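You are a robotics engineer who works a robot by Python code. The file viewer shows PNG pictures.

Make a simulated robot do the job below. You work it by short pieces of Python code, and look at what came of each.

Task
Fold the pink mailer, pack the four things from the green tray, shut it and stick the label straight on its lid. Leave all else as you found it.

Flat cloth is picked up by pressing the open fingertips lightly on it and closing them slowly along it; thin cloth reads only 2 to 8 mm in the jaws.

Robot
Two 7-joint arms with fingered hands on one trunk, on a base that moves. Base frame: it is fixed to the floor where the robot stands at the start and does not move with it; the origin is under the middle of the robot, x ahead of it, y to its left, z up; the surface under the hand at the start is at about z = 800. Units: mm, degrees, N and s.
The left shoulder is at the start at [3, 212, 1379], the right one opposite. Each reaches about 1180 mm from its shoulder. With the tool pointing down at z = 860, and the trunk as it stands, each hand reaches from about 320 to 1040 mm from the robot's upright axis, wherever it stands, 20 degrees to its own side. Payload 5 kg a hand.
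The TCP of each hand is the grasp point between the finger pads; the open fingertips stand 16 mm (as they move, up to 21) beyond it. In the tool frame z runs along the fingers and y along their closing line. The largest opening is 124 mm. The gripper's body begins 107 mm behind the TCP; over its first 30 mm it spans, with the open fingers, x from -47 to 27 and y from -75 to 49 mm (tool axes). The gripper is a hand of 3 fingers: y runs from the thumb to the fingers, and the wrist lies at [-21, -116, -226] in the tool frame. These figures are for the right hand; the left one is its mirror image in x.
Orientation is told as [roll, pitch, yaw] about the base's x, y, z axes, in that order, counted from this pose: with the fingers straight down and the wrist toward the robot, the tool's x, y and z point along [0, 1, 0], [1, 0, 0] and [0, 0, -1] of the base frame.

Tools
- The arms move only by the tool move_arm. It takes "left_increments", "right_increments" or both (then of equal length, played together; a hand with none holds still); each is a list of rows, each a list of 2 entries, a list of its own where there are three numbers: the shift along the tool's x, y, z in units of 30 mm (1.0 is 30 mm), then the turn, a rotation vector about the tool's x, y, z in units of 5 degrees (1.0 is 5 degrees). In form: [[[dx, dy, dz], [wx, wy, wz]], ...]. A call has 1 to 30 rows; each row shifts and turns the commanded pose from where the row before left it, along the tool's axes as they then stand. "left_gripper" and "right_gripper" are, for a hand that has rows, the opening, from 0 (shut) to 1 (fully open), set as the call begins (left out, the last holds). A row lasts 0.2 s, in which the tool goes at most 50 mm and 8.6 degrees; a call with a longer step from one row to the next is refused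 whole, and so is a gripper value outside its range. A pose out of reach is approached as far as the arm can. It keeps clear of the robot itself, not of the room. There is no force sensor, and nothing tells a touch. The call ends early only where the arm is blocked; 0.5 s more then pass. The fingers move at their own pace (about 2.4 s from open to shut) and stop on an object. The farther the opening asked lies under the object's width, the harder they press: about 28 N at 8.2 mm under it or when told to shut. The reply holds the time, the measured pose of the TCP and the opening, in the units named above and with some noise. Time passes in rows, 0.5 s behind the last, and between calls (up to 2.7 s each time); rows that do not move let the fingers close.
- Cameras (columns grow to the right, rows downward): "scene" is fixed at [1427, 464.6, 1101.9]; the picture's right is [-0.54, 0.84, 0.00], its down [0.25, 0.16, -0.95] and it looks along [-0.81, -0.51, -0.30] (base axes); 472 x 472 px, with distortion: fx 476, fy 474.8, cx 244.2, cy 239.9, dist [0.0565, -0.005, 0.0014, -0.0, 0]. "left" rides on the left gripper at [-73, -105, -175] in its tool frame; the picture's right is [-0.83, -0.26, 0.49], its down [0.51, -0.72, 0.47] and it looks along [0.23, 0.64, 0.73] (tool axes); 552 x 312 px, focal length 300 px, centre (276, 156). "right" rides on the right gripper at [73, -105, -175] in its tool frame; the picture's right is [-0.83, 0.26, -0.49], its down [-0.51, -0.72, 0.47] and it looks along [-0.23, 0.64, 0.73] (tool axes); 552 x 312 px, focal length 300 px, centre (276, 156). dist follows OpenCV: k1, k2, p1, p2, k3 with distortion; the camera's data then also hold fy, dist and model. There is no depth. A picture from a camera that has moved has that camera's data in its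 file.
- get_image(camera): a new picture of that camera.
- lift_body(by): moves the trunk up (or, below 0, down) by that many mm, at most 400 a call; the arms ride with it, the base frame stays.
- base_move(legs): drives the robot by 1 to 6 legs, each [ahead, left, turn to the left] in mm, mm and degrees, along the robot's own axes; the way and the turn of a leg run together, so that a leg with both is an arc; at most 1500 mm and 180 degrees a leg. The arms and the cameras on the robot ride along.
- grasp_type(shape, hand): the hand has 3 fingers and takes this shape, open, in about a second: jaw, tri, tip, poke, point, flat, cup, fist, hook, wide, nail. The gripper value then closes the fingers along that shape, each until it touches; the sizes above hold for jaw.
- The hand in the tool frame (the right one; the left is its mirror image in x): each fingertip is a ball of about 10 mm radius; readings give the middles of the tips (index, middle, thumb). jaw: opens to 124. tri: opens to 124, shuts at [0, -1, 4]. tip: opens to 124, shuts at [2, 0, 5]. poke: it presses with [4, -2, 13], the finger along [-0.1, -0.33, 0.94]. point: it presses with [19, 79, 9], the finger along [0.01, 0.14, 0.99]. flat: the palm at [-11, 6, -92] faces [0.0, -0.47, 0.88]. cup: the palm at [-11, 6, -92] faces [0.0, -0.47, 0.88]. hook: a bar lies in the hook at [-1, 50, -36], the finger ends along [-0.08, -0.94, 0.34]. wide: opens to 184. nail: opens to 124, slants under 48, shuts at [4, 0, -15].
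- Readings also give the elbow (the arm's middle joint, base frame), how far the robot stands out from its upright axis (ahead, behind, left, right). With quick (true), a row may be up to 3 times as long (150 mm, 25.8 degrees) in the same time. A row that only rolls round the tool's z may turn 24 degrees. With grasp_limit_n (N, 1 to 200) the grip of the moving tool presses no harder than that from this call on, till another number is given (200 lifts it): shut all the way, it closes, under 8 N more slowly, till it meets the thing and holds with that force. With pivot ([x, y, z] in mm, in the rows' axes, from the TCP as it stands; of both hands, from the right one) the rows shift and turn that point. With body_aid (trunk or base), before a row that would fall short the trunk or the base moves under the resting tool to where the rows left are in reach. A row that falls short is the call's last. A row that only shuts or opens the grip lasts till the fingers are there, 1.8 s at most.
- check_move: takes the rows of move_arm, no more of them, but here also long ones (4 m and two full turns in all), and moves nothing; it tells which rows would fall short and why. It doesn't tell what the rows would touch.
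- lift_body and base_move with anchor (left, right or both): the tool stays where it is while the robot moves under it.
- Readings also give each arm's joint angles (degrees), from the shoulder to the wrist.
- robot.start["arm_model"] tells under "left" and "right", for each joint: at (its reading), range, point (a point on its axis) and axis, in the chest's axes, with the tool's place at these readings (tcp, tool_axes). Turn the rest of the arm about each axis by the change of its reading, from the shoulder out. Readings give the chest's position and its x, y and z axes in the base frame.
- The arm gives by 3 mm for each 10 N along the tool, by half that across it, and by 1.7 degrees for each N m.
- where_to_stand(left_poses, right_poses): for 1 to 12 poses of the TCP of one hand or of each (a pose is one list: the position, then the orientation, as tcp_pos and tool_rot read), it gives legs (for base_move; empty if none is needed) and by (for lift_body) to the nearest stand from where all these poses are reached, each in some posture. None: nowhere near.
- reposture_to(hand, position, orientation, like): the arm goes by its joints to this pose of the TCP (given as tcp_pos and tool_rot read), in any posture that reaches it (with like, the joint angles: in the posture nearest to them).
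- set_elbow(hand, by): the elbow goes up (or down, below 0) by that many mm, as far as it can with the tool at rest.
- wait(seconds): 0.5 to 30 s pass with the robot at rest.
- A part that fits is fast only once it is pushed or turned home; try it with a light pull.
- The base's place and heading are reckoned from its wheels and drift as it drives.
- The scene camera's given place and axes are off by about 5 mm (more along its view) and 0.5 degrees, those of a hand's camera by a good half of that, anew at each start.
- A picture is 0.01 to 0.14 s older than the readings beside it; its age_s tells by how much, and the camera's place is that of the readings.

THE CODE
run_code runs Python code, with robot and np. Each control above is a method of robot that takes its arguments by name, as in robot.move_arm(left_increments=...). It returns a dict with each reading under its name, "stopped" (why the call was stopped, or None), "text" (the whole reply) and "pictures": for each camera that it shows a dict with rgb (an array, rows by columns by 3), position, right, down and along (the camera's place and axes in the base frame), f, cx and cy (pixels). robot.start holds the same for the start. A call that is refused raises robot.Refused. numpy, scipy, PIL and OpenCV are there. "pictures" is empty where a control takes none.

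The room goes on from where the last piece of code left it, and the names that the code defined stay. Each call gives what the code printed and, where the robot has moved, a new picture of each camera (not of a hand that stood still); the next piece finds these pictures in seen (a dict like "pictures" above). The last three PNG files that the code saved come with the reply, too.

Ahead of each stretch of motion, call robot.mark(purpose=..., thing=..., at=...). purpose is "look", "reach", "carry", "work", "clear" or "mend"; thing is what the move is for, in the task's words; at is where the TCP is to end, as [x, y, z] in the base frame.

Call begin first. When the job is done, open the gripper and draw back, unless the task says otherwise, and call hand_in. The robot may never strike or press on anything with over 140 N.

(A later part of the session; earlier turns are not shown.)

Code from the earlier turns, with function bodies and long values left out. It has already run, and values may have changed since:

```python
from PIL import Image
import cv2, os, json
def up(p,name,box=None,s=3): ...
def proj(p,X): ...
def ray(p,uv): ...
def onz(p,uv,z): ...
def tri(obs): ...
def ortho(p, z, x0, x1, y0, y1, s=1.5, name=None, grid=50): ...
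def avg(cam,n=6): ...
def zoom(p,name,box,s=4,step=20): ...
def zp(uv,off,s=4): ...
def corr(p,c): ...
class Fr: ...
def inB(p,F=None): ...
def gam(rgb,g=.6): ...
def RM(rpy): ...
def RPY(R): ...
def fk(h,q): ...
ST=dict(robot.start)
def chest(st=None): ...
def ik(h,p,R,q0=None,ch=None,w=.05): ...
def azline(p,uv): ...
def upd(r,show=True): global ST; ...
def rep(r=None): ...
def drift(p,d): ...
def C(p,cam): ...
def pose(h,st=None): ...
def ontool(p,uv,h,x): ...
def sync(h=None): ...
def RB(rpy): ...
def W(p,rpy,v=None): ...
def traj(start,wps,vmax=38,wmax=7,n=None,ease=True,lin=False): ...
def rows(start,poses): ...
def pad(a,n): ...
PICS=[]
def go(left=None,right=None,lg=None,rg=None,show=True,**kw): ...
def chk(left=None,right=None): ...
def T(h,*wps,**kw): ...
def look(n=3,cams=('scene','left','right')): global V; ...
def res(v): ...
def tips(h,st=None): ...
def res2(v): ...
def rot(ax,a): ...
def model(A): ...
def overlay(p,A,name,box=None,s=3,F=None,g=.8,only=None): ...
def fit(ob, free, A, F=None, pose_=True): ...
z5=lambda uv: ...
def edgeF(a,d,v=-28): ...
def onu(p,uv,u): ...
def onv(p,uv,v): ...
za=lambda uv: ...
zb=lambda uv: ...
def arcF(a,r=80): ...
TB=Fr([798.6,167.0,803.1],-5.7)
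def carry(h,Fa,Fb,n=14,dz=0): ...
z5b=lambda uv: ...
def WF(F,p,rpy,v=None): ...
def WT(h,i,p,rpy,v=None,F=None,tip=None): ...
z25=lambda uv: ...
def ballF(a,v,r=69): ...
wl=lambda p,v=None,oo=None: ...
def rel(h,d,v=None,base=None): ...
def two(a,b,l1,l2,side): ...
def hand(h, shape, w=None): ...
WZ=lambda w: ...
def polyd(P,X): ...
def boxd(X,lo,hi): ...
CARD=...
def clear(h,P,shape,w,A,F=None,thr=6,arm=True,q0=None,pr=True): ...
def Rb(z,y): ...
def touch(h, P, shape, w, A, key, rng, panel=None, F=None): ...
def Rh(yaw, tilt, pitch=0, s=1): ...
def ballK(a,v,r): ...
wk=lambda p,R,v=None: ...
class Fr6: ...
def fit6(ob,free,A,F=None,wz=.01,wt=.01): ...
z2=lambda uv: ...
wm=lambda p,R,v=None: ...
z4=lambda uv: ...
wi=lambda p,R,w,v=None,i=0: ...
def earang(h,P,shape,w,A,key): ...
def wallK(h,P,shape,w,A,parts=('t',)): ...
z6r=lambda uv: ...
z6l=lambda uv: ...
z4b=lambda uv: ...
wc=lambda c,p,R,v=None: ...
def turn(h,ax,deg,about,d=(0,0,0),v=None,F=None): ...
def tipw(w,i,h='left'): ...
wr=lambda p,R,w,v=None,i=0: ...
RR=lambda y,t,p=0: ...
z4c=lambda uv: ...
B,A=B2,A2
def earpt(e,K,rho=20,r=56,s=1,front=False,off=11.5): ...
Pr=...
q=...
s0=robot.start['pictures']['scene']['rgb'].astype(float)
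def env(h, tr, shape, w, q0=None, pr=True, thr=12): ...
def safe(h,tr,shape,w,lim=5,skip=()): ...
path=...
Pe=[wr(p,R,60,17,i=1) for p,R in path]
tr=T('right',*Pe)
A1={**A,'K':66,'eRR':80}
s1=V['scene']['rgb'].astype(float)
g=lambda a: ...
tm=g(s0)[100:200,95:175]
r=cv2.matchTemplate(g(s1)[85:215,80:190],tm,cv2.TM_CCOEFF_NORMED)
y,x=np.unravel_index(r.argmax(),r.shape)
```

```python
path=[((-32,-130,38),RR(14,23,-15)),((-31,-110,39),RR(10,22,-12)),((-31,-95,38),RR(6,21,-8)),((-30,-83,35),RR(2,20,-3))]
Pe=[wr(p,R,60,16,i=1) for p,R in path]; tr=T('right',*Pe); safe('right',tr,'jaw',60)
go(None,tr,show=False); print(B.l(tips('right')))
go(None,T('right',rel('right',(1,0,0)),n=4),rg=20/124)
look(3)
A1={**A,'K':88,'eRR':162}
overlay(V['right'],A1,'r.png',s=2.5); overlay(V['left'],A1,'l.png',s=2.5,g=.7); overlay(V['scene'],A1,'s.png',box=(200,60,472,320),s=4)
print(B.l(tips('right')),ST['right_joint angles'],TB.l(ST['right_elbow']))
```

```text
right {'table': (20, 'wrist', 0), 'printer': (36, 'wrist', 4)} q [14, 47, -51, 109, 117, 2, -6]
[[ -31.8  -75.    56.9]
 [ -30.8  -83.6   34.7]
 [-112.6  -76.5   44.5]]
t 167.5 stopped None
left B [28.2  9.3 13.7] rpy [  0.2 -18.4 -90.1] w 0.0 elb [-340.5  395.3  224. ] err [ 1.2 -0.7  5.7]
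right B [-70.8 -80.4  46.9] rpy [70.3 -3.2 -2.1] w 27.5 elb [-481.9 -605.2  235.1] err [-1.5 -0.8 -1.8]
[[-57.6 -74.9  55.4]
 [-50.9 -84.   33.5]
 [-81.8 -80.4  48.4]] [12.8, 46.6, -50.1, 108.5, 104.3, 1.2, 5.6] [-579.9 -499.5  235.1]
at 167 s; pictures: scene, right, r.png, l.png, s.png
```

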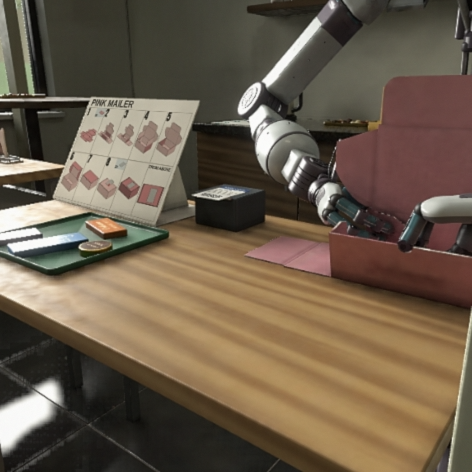

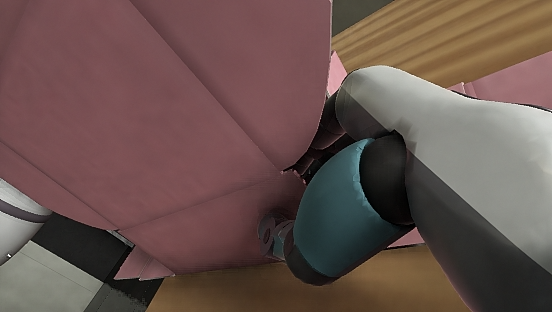

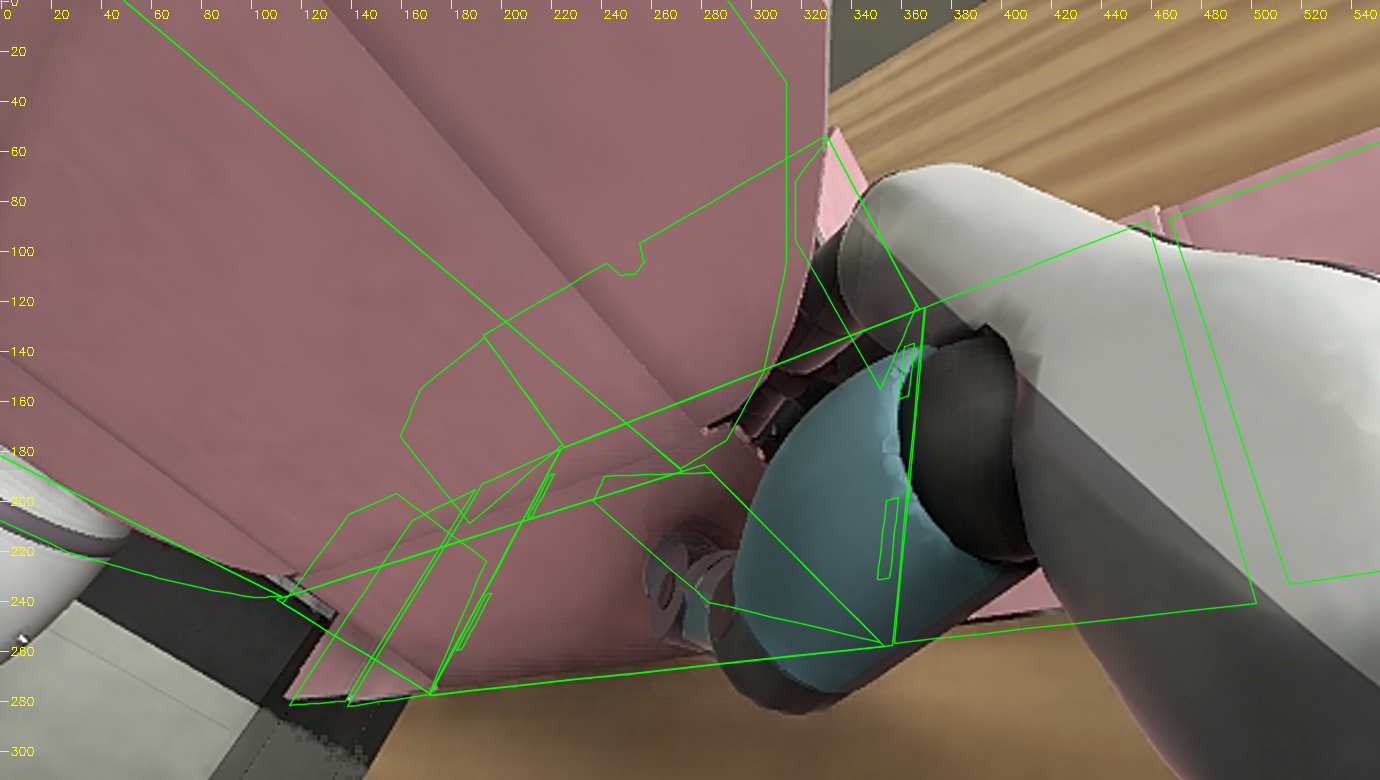

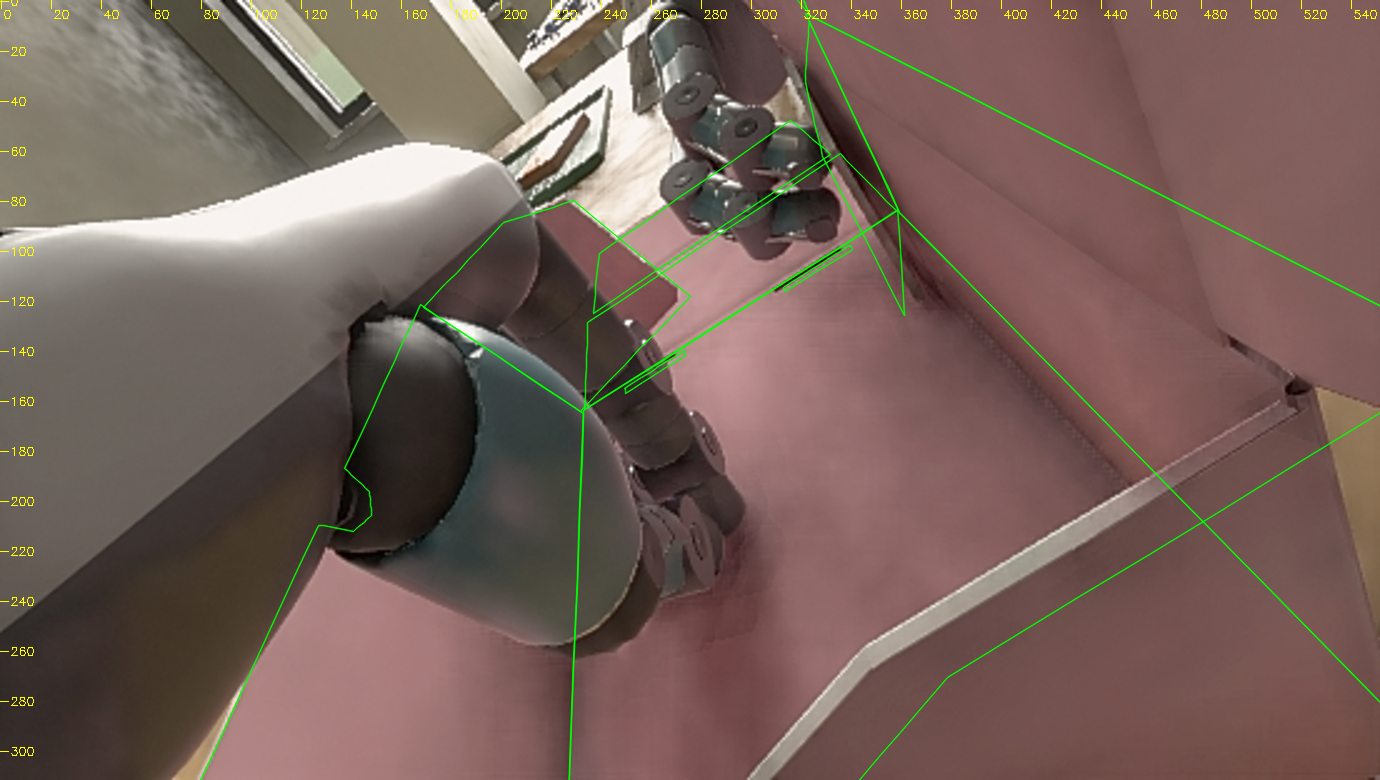

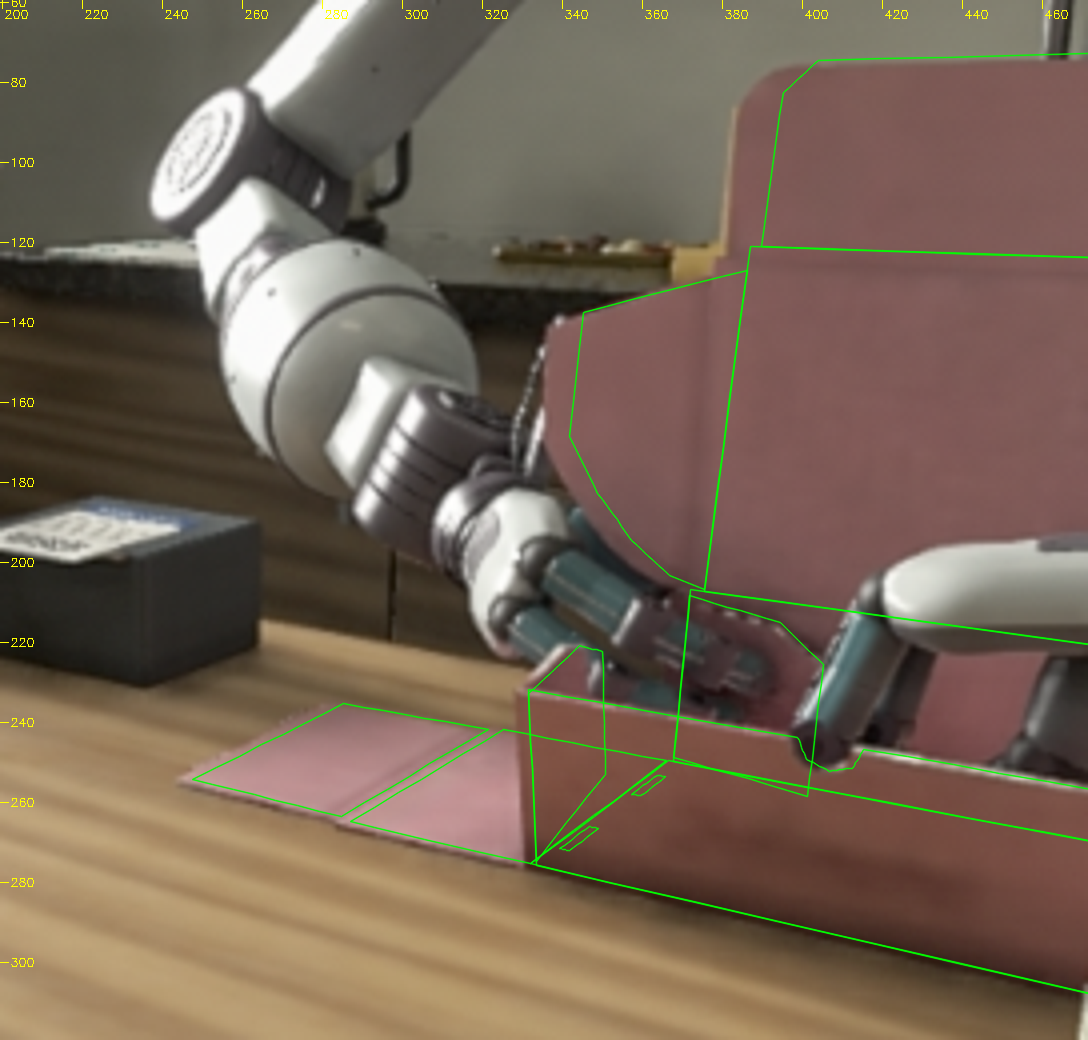

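```python
sV,lV,rV=V['scene'],V['left'],V['right']
ob=[(lV,'base',(-55.5,-111.8),z25((845,250))),(lV,'base',(-24.5,-111.8),z25((778,290))),(lV,'iR',(-70.5,-287.5),z25((790,122))),(lV,'K',(-161,112),z25((1295,385))),(lV,'eRF',(81,-186.5),z25((680,298))),(lV,'eRF',(141,-186.5),z25((572,200))),
(rV,'K',(-161,-110),z25((712,425))),(rV,'K',(-161,110),z25((275,577))),(rV,'base',(-78,116),z25((435,690))),(rV,'F',(159.5,-114.5),z25((835,128))),(rV,'oR',(77.5,-201),z25((1157,207))),
(sV,'F',(148,0),z4c((820,768))),(sV,'F',(159.5,-114.5),z4c((517,692))),(sV,'F',(78,-114.5),z4c((526,866))),(sV,'iR',(70.5,-287.5),z4c((180,779))),(sV,'lid',(-314,-108),z4c((716,258)))]
B2,A2=fit(ob,['F','K','lid','eRF'],{**A,'K':93}); print(B.l(B2.c),B2.yaw-B.yaw)
B,A=B2,A2; A['eRR']=93
print(B.l(tips('right')),ST['right_fingertips'])
sch=[(6,-3,(-92,-84,48)),(13,-3,(-98,-90,49)),(20,-3,(-103,-96,50)),(26,-3,(-106,-99,51)),(27,-6,(-107,-99,52)),(25,-10,(-107,-99,53)),(23,-15,(-106,-98,54)),(21,-19,(-105,-97,55)),(19,-23,(-104,-96,56)),(16,-26,(-102,-95,57)),(11,-26,(-99,-93,57)),(6,-26,(-96,-91,57)),(4,-26,(-95,-90,57))]
tr=[]; q=None
for k,(y,pt,p) in enumerate(sch):
    w=min(120,18+10.3*(k+.5)); P=wr(p,RR(y,20-k*.4,pt),w,i=2); tr.append(P[:2])
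    print(k,round(w),B.l(P[0]+P[1]@tipw(w,1,'right')).round(),end=' '); q=clear('right',P,'jaw',w,{**A,'K':(88,83,79,76,76,76,77,78,79,81,84,87,88)[k],'eRR':(160,135,105)[k] if k<3 else 93},thr=6,q0=q)
env('right',tr,'jaw',100); chk(None,tr)
```

```text
fit [670.7 320.1 803.1] -1.26 {'F': 77.5, 'K': 92.6, 'lid': 3.0, 'eRF': 86.8} res [-0.6  0.1 -0.4  1.  -1.8  0.5 -1.5 -2.4  1.4 -0.8 -1.3  0.4 -2.7  4.8  9.2  0.2  0.3 -0.4 -2.   0.9 -2.6  3.1  0.8  1.   1.4 -0.3  1.   0.3  1.5  0.5 -0.7
 -1.5]
[ 3.1 -1.4  0. ] 0.052213295539661475
[[-60.7 -73.4  55.4]
 [-54.  -82.5  33.5]
 [-85.  -78.9  48.4]] [[9.3, 13.5, 3.0], [-14.6, 19.3, 2.2], [1.8, -10.9, -1.1]]
0 23 [-48. -92.  35.] K:t3 -1    q [16, 49, -56, 110, 111, 9, 2] e 0.1 elbTB [-568, -512, 249]
1 33 [ -45. -106.   36.] K:t3 0 | eRR:i3 5    q [14, 50, -57, 112, 116, 18, -2] e 0.0 elbTB [-577, -516, 250]
2 44 [ -42. -121.   38.] K:t3 1 | eRR:i3 -0,m3 5    q [12, 49, -57, 114, 118, 26, -4] e 0.0 elbTB [-593, -515, 245]
3 54 [ -39. -135.   39.] K:t3 1 | eRR:i3 4    q [9, 48, -56, 115, 118, 32, -5] e 0.0 elbTB [-606, -510, 237]
4 64 [ -31. -140.   45.] K:t3 2    q [8, 47, -55, 114, 111, 33, 0] e 0.0 elbTB [-613, -505, 231]
5 75 [ -20. -142.   53.] K:t3 2    q [9, 47, -55, 112, 101, 32, 8] e 0.0 elbTB [-608, -504, 231]
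6 85 [  -9. -142.   64.] K:t3 1    q [11, 48, -57, 109, 90, 33, 17] e 0.0 elbTB [-596, -504, 234]
7 95 [   2. -141.   75.] K:t3 1    q [14, 48, -59, 107, 82, 34, 23] e 0.0 elbTB [-582, -504, 238]
8 106 [  11. -140.   88.] K:t3 1 | table:wrist -5    q [16, 48, -61, 105, 75, 36, 28] e 0.0 elbTB [-568, -504, 242]
9 116 [  22. -135.  101.] K:t3 1 | eRR:t3 6 | table:wrist -11    q [20, 49, -64, 104, 70, 37, 33] e 0.0 elbTB [-551, -505, 248]
10 120 [  32. -122.  104.] K:t2 5,t3 1 | eRR:t2 5,t3 6 | table:wrist -5    q [24, 50, -67, 103, 66, 34, 38] e 0.0 elbTB [-529, -508, 260]
11 120 [  37. -108.  105.] K:t2 3,t3 1 | eRR:t2 3,t3 4 | table:wrist 2    q [29, 50, -70, 102, 61, 32, 43] e 0.0 elbTB [-507, -509, 272]
12 120 [  38. -102.  105.] K:t2 2,t3 2 | eRR:t2 2,t3 3 | table:wrist 3 | printer:wrist 5    q [31, 50, -72, 101, 59, 32, 46] e 0.0 elbTB [-497, -508, 278]
right {'table': (-11, 'wrist', 9), 'printer': (4, 'forearm', 12), 'label': (36, 'wrist', 12)} q [31, 50, -72, 101, 59, 32, 46]
every row is in reach
right fingertips at the last pose, as now bent (base frame): [[646.0, 226.0, 904.0], [661.0, 219.0, 886.0], [626.0, 223.0, 888.0]]
at 167 s; pictures: scene
```

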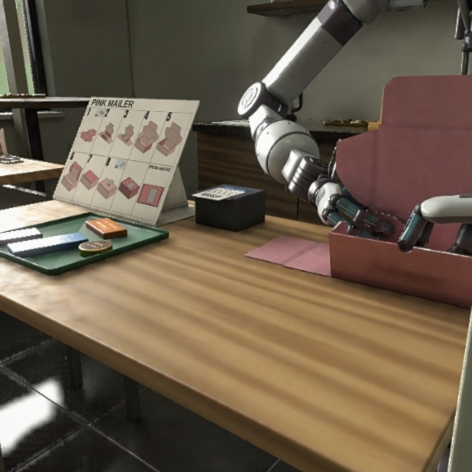

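```python
sch=[(6,-3,(-92,-84,48)),(13,-3,(-98,-90,49)),(20,-3,(-103,-96,50)),(26,-3,(-106,-99,51)),(27,-6,(-107,-99,52)),(25,-10,(-107,-99,54)),(23,-14,(-106,-98,56)),(21,-18,(-105,-97,58)),(19,-21,(-104,-96,60)),(16,-23,(-102,-96,61)),(12,-24,(-99,-95,62)),(8,-24,(-96,-94,62)),(6.5,-24,(-95,-94,62))]
tr=[]; q=None
for k,(y,pt,p) in enumerate(sch):
    w=min(122,18+10.3*(k+.5)); P=wr(p,RR(y,min(27,20+k),pt),w,i=2); tr.append(P[:2])
    print(k,round(w),B.l(P[0]+P[1]@tipw(w,1,'right')).round(),end=' '); q=clear('right',P,'jaw',w,{**A,'K':(88,83,79,76,76,76,77,78,79,81,84,87,88)[k],'eRR':(160,135,105)[k] if k<3 else 93},thr=8,q0=q)
env('right',tr,'jaw',100); chk(None,tr)
print(model(A)[0]['eRF'].round(1))
```

```text
0 23 [-48. -92.  35.] K:t2 7,t3 -1 | eRR:t2 8    q [16, 49, -56, 110, 111, 9, 2] e 0.1 elbTB [-568, -512, 249]
1 33 [ -45. -106.   37.] K:t3 0 | eRR:i3 5    q [17, 51, -60, 113, 120, 20, -5] e 0.1 elbTB [-567, -520, 258]
2 44 [ -43. -122.   38.] K:t3 1 | eRR:i3 -1,m3 6    q [15, 51, -60, 115, 124, 29, -9] e 0.0 elbTB [-575, -521, 256]
3 54 [ -40. -136.   39.] K:t3 1 | eRR:i3 4,t3 8    q [14, 50, -60, 117, 127, 36, -12] e 0.0 elbTB [-583, -518, 251]
4 64 [ -32. -142.   45.] K:t3 2    q [13, 50, -60, 117, 123, 37, -11] e 0.0 elbTB [-588, -515, 247]
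5 75 [ -21. -144.   54.] K:t3 1 | eRR:t3 7    q [13, 50, -59, 116, 117, 35, -9] e 0.0 elbTB [-587, -516, 247]
6 85 [ -10. -144.   65.] K:t3 1 | eRR:t3 7    q [13, 50, -59, 115, 112, 34, -7] e 0.0 elbTB [-585, -515, 248]
7 95 [   1. -144.   77.] K:t3 1 | eRR:t3 6    q [14, 50, -59, 114, 106, 33, -4] e 0.0 elbTB [-581, -515, 249]
8 106 [  11. -142.   89.] K:t2 8,t3 0 | eRR:t2 8,t3 6    q [15, 50, -59, 113, 100, 32, 0] e 0.0 elbTB [-576, -515, 250]
9 116 [  24. -139.   98.] K:t2 6,t3 0 | eRR:t2 6,t3 5    q [17, 50, -59, 112, 96, 29, 3] e 0.0 elbTB [-566, -517, 255]
10 122 [  34. -130.  105.] K:t2 5,t3 1 | eRR:t2 5,t3 5    q [19, 51, -60, 111, 92, 26, 6] e 0.0 elbTB [-553, -518, 262]
11 122 [  39. -119.  106.] K:t2 4,t3 1 | eRR:t2 4,t3 6 | wR:t2 8    q [22, 51, -61, 110, 90, 22, 9] e 0.0 elbTB [-540, -519, 268]
12 122 [  40. -115.  106.] K:t2 4,t3 1 | eRR:t2 4,t3 5 | wR:t2 8    q [23, 51, -62, 110, 88, 21, 11] e 0.0 elbTB [-535, -520, 271]
right {'table': (38, 'wrist', 0), 'printer': (32, 'wrist', 12)} q [23, 51, -62, 110, 88, 21, 11]
every row is in reach
right fingertips at the last pose, as now bent (base frame): [[649.0, 219.0, 906.0], [662.0, 208.0, 889.0], [627.0, 217.0, 891.0]]
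[[  78.4 -114.5    2. ]
 [   8.5 -118.5   18.5]
 [  21.5 -118.5   77.1]
 [  47.4 -117.2   85.7]
 [  95.3 -114.5   78.1]]
at 167 s; pictures: scene
```

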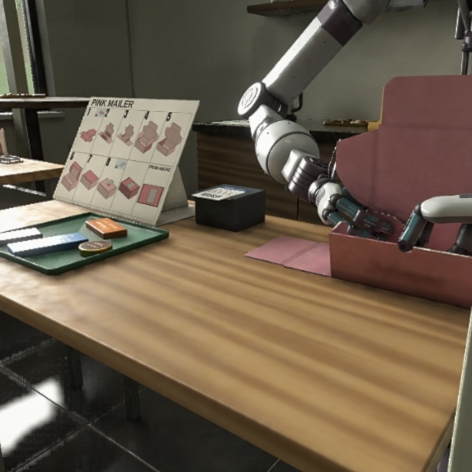

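```python
tr[-1]=wr((-95,-94,62),RR(7.5,27,-24),122,i=2)[:2]; tr[-2]=wr((-96.5,-94.5,62),RR(8.8,27,-24),122,i=2)[:2]
safe('right',tr,'jaw',100)
robot.mark(purpose='reach',thing='back wall and right front ear of the pink mailer (hold the walls upright)',at=tr[-1][0].tolist())
go(None,tr,rg=122/124)
look(3)
A1={**A,'K':88}
overlay(V['right'],A1,'r.png',s=2.5); overlay(V['left'],A1,'l.png',s=2.5,g=.7); overlay(V['scene'],A1,'s.png',box=(280,160,472,300),s=6)
print(B.l(tips('right')),ST['right_fingertips'],ST['right_joint angles'],TB.l(ST['right_elbow']))
```

```text
right {'table': (38, 'wrist', 0), 'printer': (33, 'wrist', 12)} q [22, 51, -61, 110, 89, 22, 10]
t 171.3 stopped None
left B [24.9 10.6 13.4] rpy [  0.1 -18.4 -90.1] w 0.0 elb [-344.3  393.7  227. ] err [ 1.  -0.8  5.4]
right B [ -31.8 -106.6   90.7] rpy [ 66.7 -23.7  -8.2] w 109.4 elb [-443.2 -627.5  273.3] err [-2.1 -2.2 -0.9]
[[  30.1 -109.   123.7]
 [  37.7 -118.   104.7]
 [ -92.9  -95.2   63.2]] [[7.6, 69.6, 3.8], [-14.7, 70.1, 4.9], [0.8, -68.0, 2.4]] [22.9, 51.7, -62.8, 109.3, 88.0, 22.8, 11.4] [-535.8 -520.3  273.3]
at 176 s; pictures: scene, right, r.png, l.png, s.png
```

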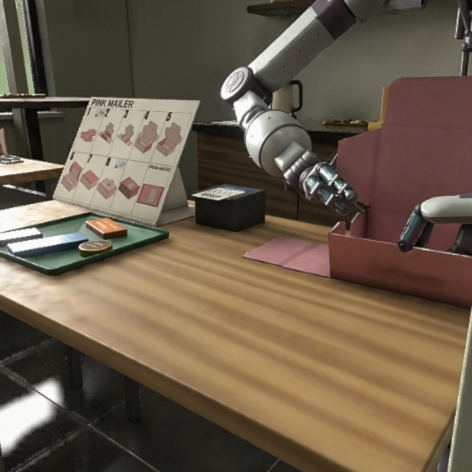

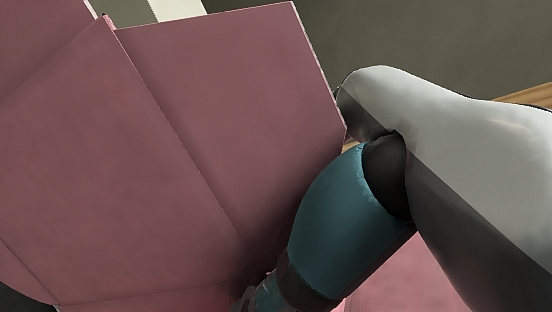

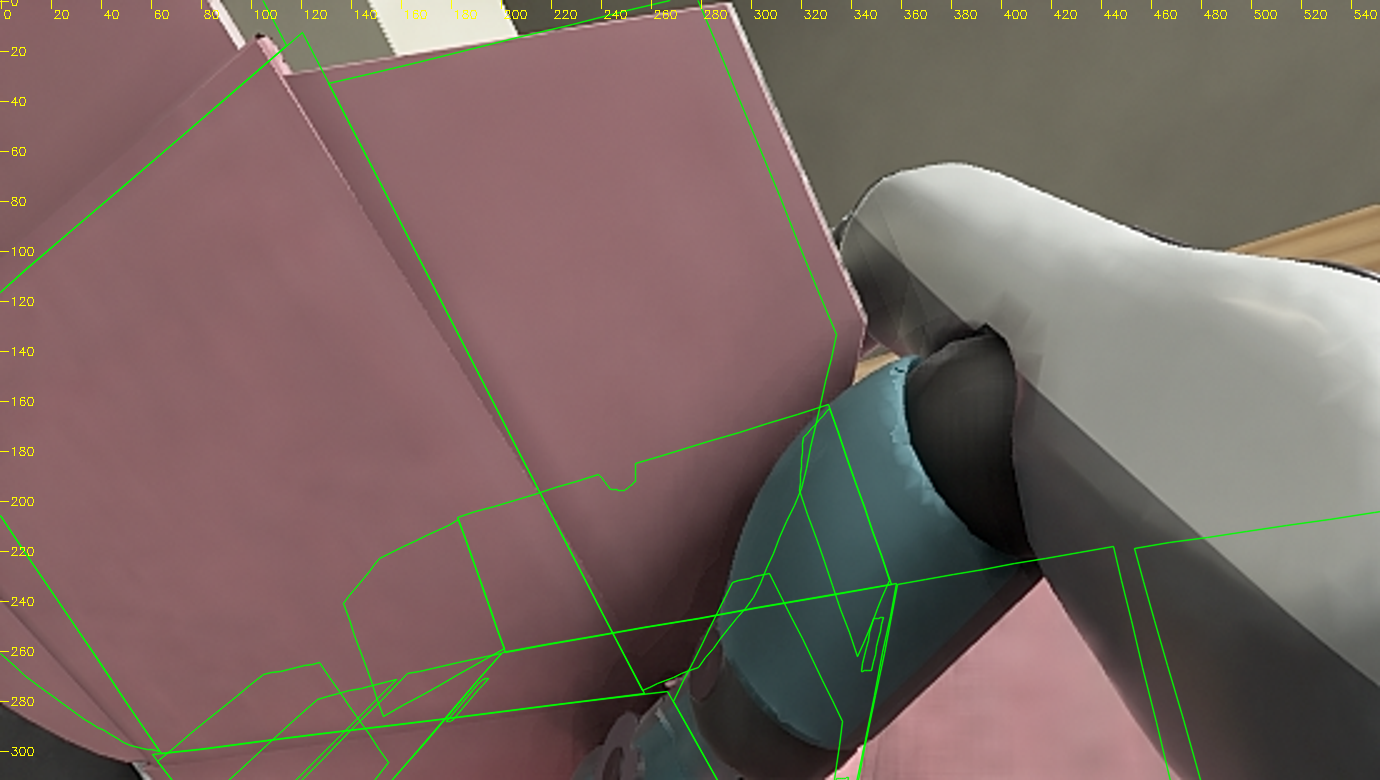

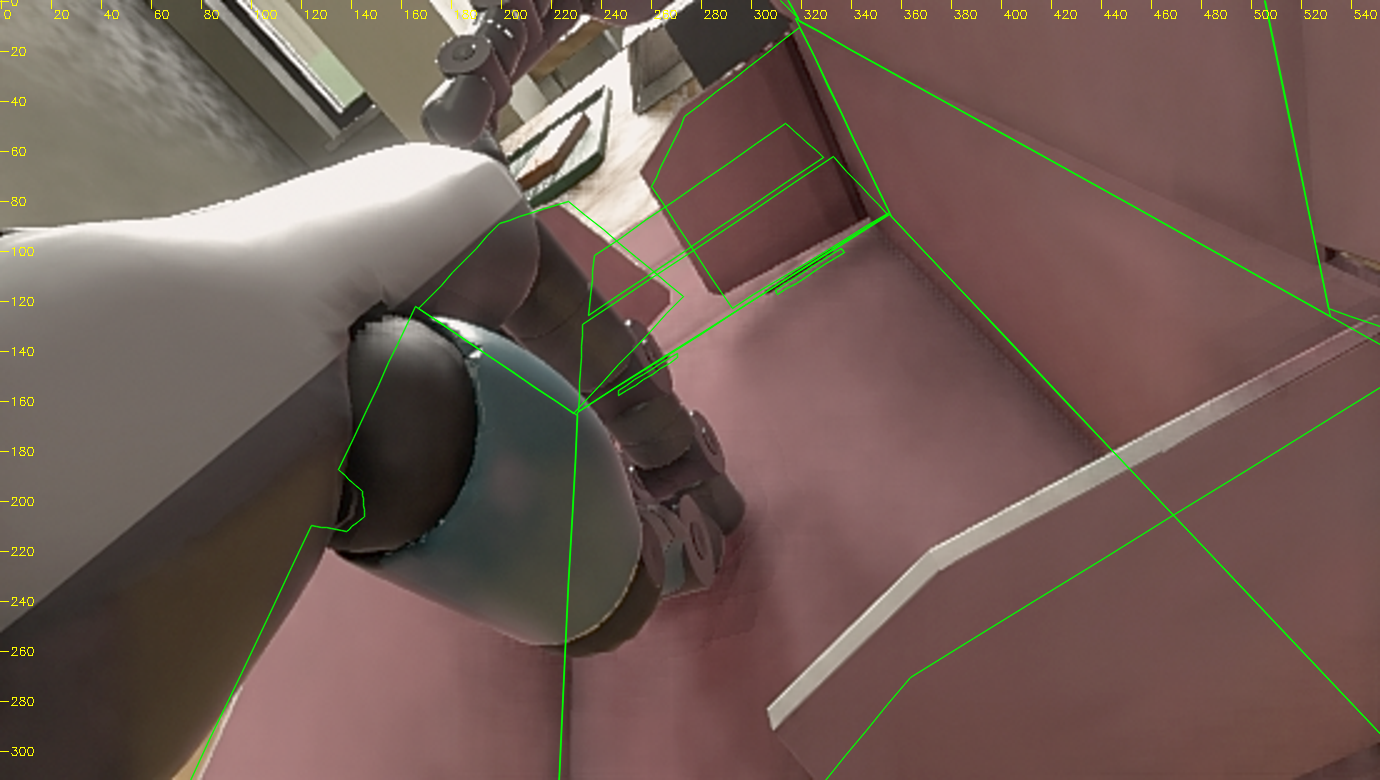

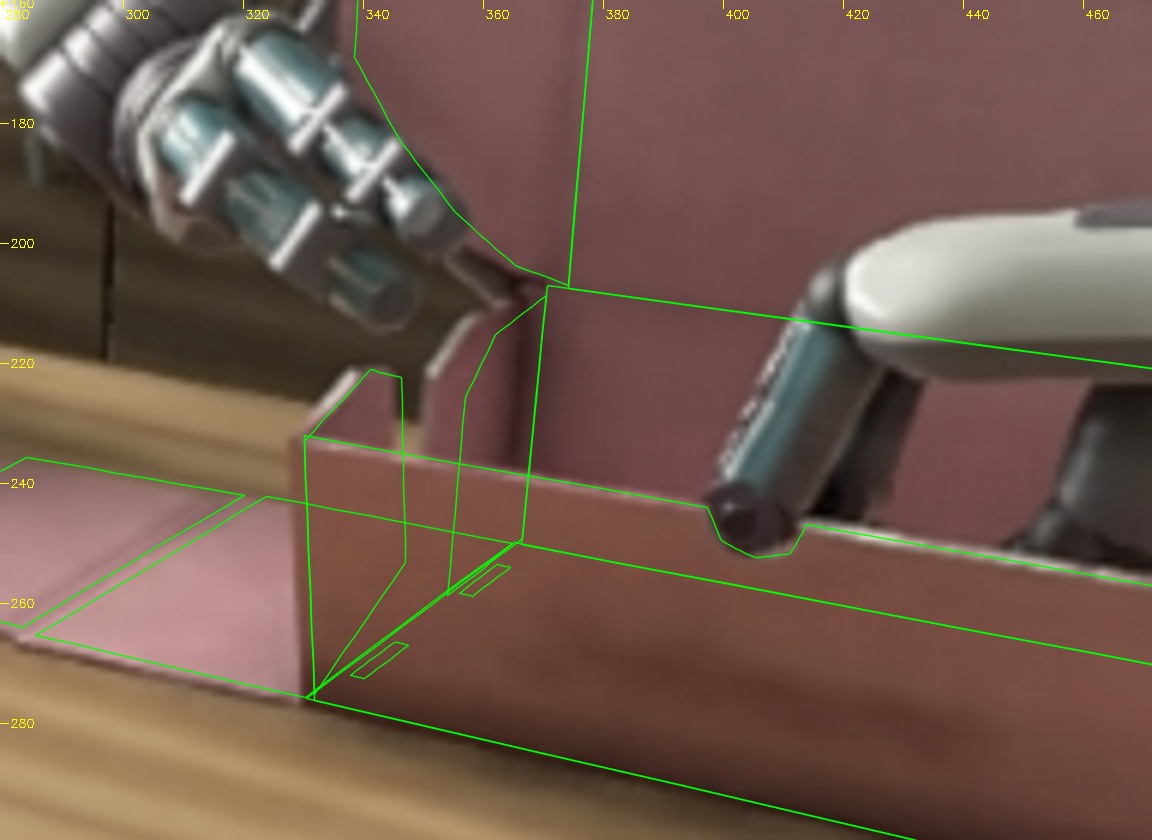

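```python
sV,lV,rV=V['scene'],V['left'],V['right']; z6s=lambda uv:zp(uv,(280,160),6)
T_=tips('right'); print(proj(sV,T_),z6s((385,298)),z6s((432,208)))
print('finger seen',onu(sV,z6s((385,298)),B.l(T_[1])[0]),B.l(T_[1]))
print('chamfer pt',onu(sV,z6s((356,372)),47),'tip top',onu(sV,z6s((390,378)),21.5),'wall corner',onu(sV,z6s((292,436)),97))
print('left cam index',proj(lV,T_[0]),z25((457,108)),' tip top',onu(lV,z25((560,207)),21.5),onv(lV,z25((560,207)),-119),' bottom tip',onv(lV,z25((670,295)),-119))
zoom(gam(sV['rgb'],.7),'s.png',(310,180,380,250),14,10)
```

```text
[[351.9 196.9]
 [344.  208.4]
 [382.4 217.7]] [343.7 209.2] [351.5 194.2]
finger seen [  37.7 -118.4  103.5] [  37.7 -118.   104.7]
chamfer pt [  47.  -121.5   84.3] tip top [  21.5 -121.9   76.5] wall corner [  97.  -117.2   79.4]
left cam index [183.6  45.6] [182.3  42.7]  tip top [  21.5 -102.9   80.8] [  25.6 -119.    77. ]  bottom tip [  12.6 -119.    21.9]
at 176 s; pictures: s.png
```

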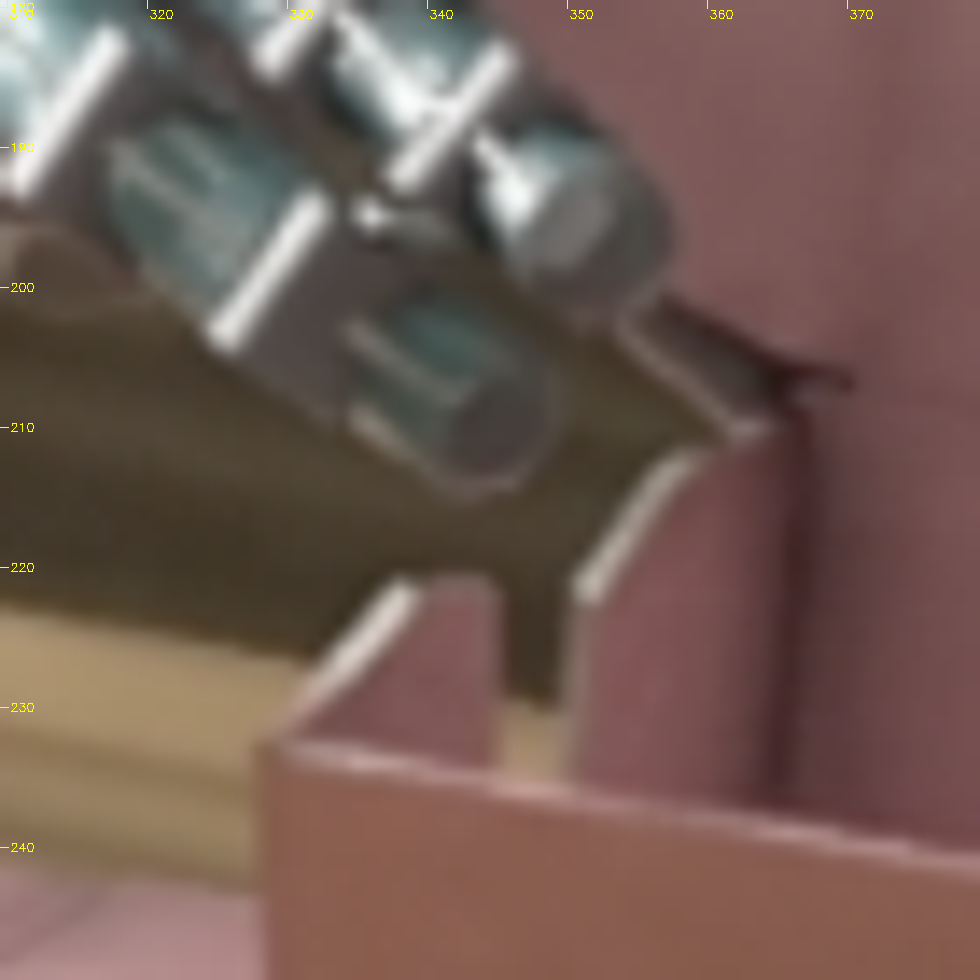

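```python
th=B.l(tips('right')[2])
P=turn('right',(0,1,0),8.0,th,(2,-0.5,0))
robot.mark(purpose='work',thing='back wall and right front ear of the pink mailer (hold the walls upright)',at=P[0].tolist())
go(None,T('right',P,n=3))
look(3,('scene','left'))
overlay(V['left'],A1,'l.png',s=2.5,g=.7); overlay(V['scene'],A1,'s.png',box=(300,170,400,290),s=9)
print(B.l(tips('right')),ST['right_fingertips'])
```

```text
t 178.0 stopped None
left B [24.7 10.7 13.4] rpy [  0.2 -18.4 -90.1] w 0.0 elb [-345.2  394.9  223.9] err [ 0.8 -0.7  5.4]
right B [ -25.4 -106.8   84.4] rpy [ 65.4 -16.7  -7.8] w 109.4 elb [-438.8 -630.1  277.6] err [-1.1 -2.   1.9]
[[  40.1 -109.2  109.5]
 [  46.2 -118.1   92.4]
 [ -89.7  -96.    64.7]] [[7.6, 69.6, 3.8], [-12.5, 71.7, 4.2], [0.7, -68.1, 1.8]]
at 181 s; pictures: scene, right, l.png, s.png
```

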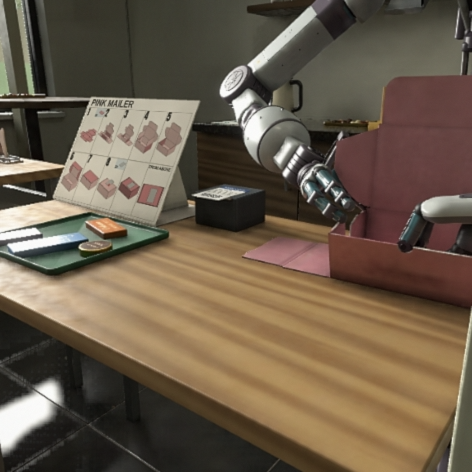

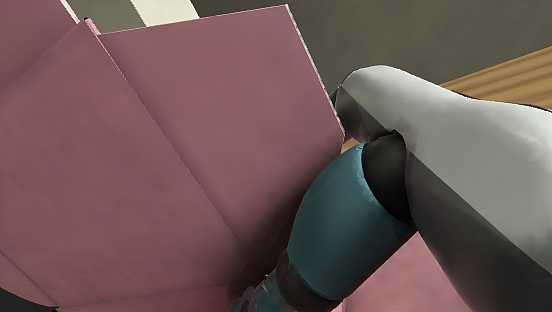

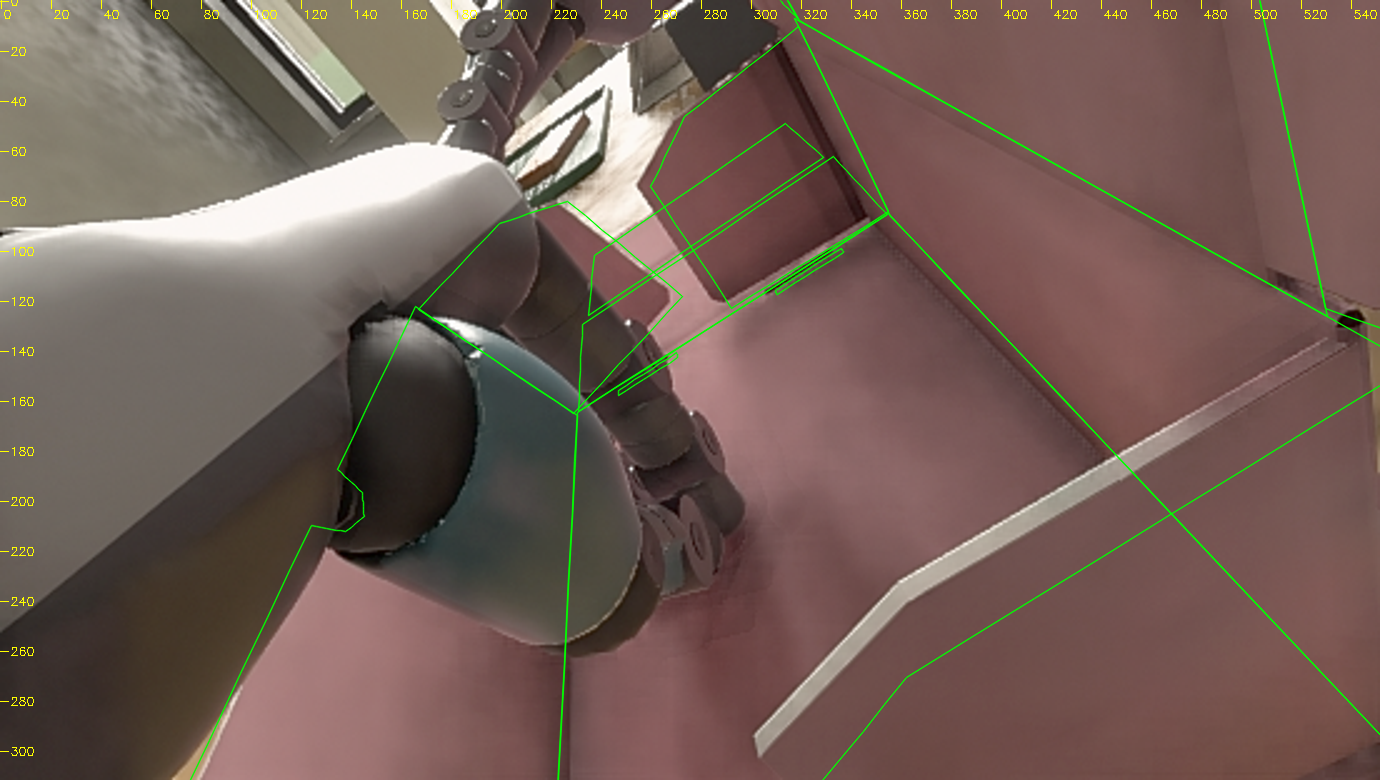

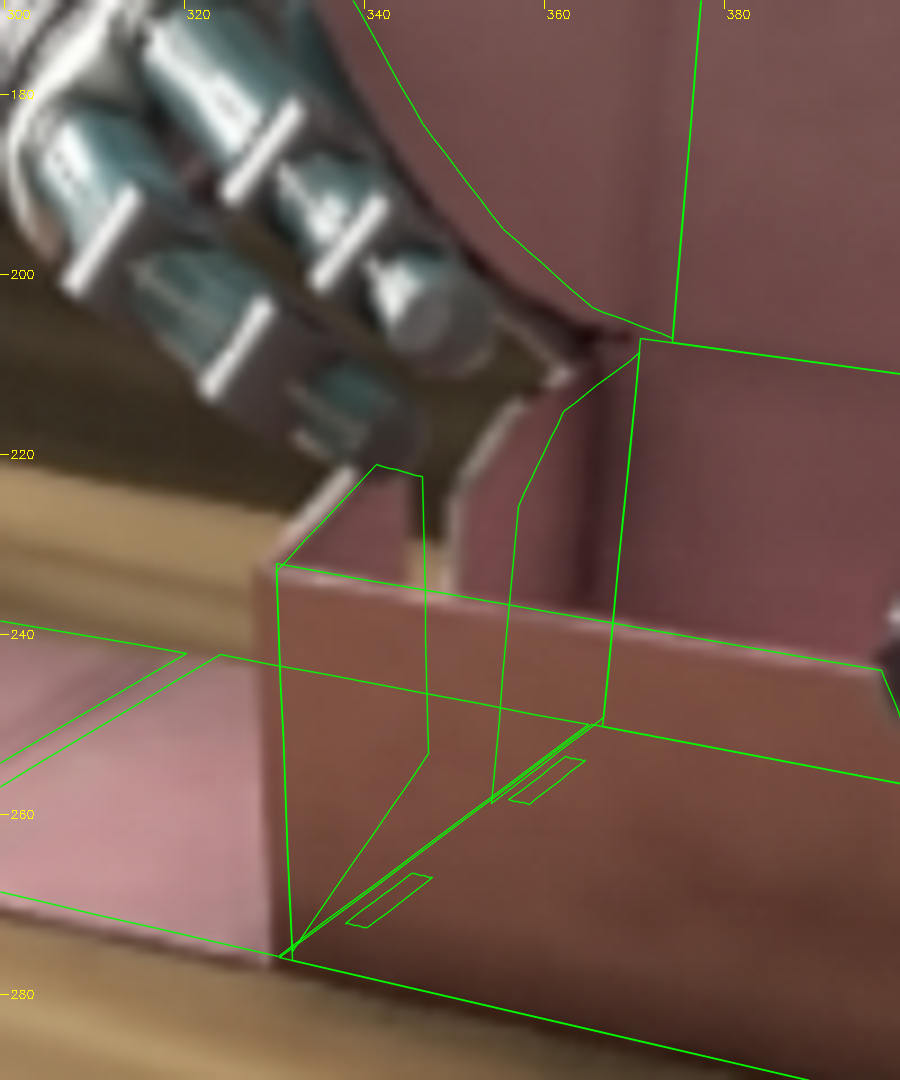

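```python
th=B.l(tips('right')[2])
P1=turn('right',(0,1,0),2.0,th)
go(None,T('right',P1,n=1),show=False)
P=turn('right',(0,1,0),1.5,th); P=(P[0]-8*P[1][:,1],P[1])
go(None,T('right',P,n=2)+[P,P],rg=104/124,grasp_limit_n=10)
look(3,('scene','left'))
A1={**A,'K':90,'F':90}
overlay(V['left'],A1,'l.png',s=2.5,g=.7); overlay(V['scene'],A1,'s.png',box=(300,170,400,290),s=9)
print(B.l(tips('right')),ST['right_fingertips'])
```

```text
t 185.4 stopped None
left B [24.7 10.6 13.4] rpy [  0.3 -18.4 -90.1] w 0.0 elb [-345.5  395.2  225.7] err [ 0.8 -0.8  5.4]
right B [ -33.1 -105.2   78.4] rpy [ 65.  -13.6  -7.8] w 99.1 elb [-430.1 -636.6  281.9] err [-2.  -1.4  1.6]
[[  20.5 -103.6   96.1]
 [  24.8 -113.2   79.1]
 [ -84.2  -93.7   63.4]] [[8.1, 55.6, 6.0], [-11.9, 57.0, 5.5], [-0.2, -54.3, 5.0]]
at 186 s; pictures: scene, right, l.png, s.png
```

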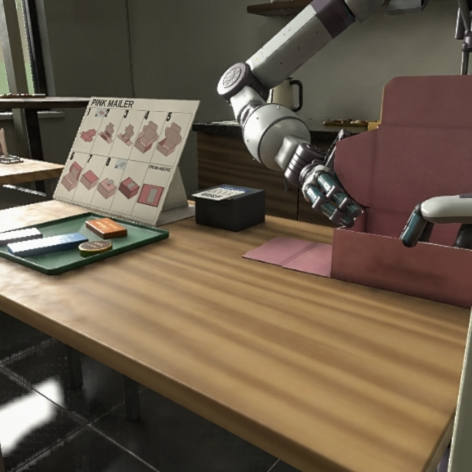

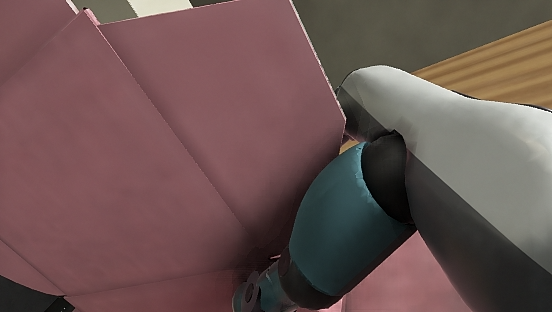

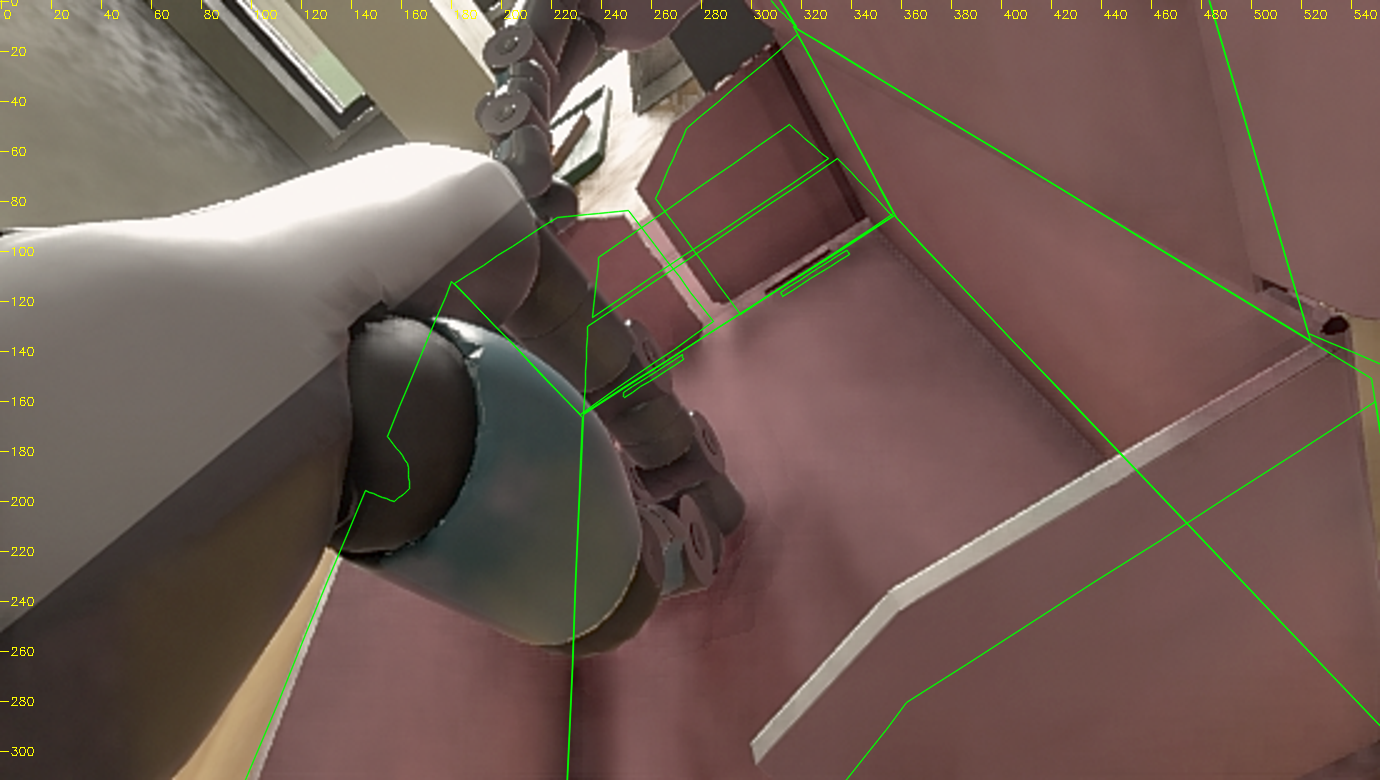

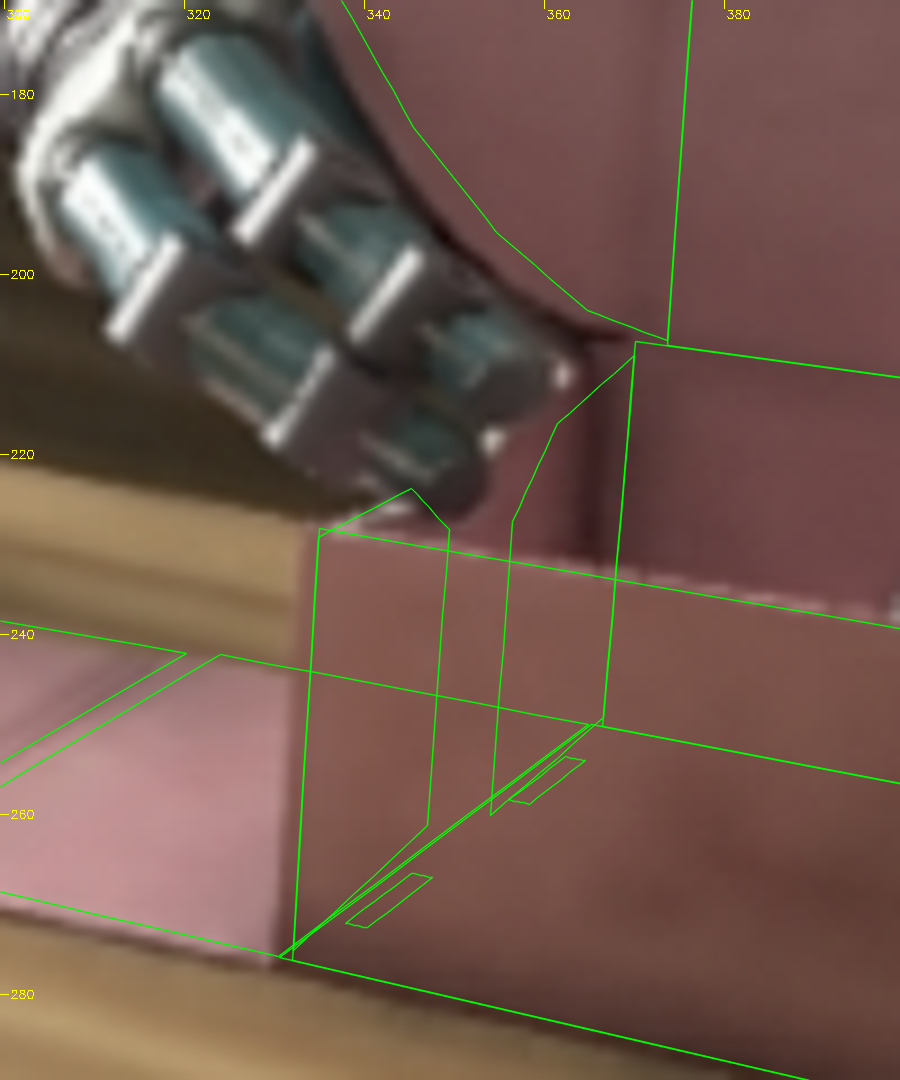

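```python
sV,lV=V['scene'],V['left']; z9=lambda uv:zp(uv,(300,170),9)
ob=[(lV,'base',(-55.5,-111.8),z25((830,252))),(lV,'base',(-24.5,-111.8),z25((766,292))),(lV,'K',(-161,112),z25((1330,322))),(lV,'eRF',(141,-186.5),z25((622,215))),(lV,'eRR',(-141,-186.5),z25((638,188))),(lV,'eLR',(-155,163),z25((895,592))),(lV,'eLR',(-141,186.5),z25((755,748))),(lV,'base',(-78,-115),z25((868,218))),
(sV,'F',(159.5,-115.5),z9((307,525))),(sV,'F',(78,-115.5),z9((275,962))),(sV,'F',(148,0),(408.5,245.5)),(sV,'iR',(70.5,-287.5),(244.5,255))]
zoom(gam(sV['rgb'],.7),'s.png',(230,200,472,310),6,10)
B2,A2=fit(ob,['F','K','eLR','eRR'],{**A,'K':92,'F':92}); print(B.l(B2.c),B2.yaw-B.yaw)
Rq=rot((0,0,1),-42)@RM([-35,0,0]); print(RPY(Rq))
wl=lambda p,R,w,v=None,i=2:WT('left',i,p,R,v,tip=tipw(w,i,'left'))
AA={**A2,'F':91}; q=None
for p,w in(((30,156,110),80),((30,155,42),80),((25,120,42),80),((28,96,42),80),((36,84,42),80),((56,65,42),28)):
    P=wl(p,Rq,w); t=[a for a in range(40,180,2) if touch('left',P,'wide',w,AA,'eLF',[a])]; print(p,t[-1:],B.l(P[0]).round(),B.l(P[0]+P[1]@tipw(w,0)).round(),end=' ')
    q=clear('left',P,'wide',w,{**AA,'eLF':max(73,t[-1]+2) if t else 73},thr=12,q0=q)
```

```text
fit [674.3 316.4 803.1] 0.13 {'F': 92.0, 'K': 87.2, 'eLR': 90.9, 'eRR': 87.9} res [ 0.4  1.8  0.2  2.7  0.7 -2.7  0.5  1.4  1.6 -0.2 -2.6  2.6  1.2 -1.2  3.6  1.6 -1.2  0.7 -1.2  0.8 -1.4  3.1 -2.5  1.2]
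[ 3.6 -3.6  0. ] 1.391878836763682
[-35.   0. -42.]
(30, 156, 110) [] [ 69. 122. 111.] [ 99.  83. 113.]     q [41, 42, -39, 86, 95, -67, -15] e 0.1 elbTB [-513, 570, 286]
(30, 155, 42) [62] [ 69. 121.  43.] [99. 82. 45.] F:i3 12 | eLF:t3 11    q [38, 39, -39, 79, 94, -64, -21] e 0.0 elbTB [-515, 550, 264]
(25, 120, 42) [98] [64. 86. 43.] [94. 47. 45.] F:i3 7 | eLF:t2 10,t3 1    q [38, 38, -41, 82, 92, -63, -18] e 0.0 elbTB [-511, 541, 257]
(28, 96, 42) [124] [67. 62. 43.] [97. 23. 45.] F:i3 10 | eLF:t2 3,t3 1    q [39, 36, -42, 82, 90, -62, -16] e 0.0 elbTB [-503, 530, 253]
(36, 84, 42) [144] [75. 50. 43.] [105.  11.  45.] eLF:t2 1,t3 2    q [40, 35, -42, 81, 90, -62, -16] e 0.0 elbTB [-493, 521, 252]
(56, 65, 42) [178] [76. 49. 43.] [87. 26. 45.] F:i3 -1,t1 3,t2 1,t3 2 | eLF:i3 8,t1 4,t2 1,t3 2    q [40, 35, -42, 81, 90, -62, -16] e 0.0 elbTB [-492, 520, 252]
at 186 s; pictures: s.png
```

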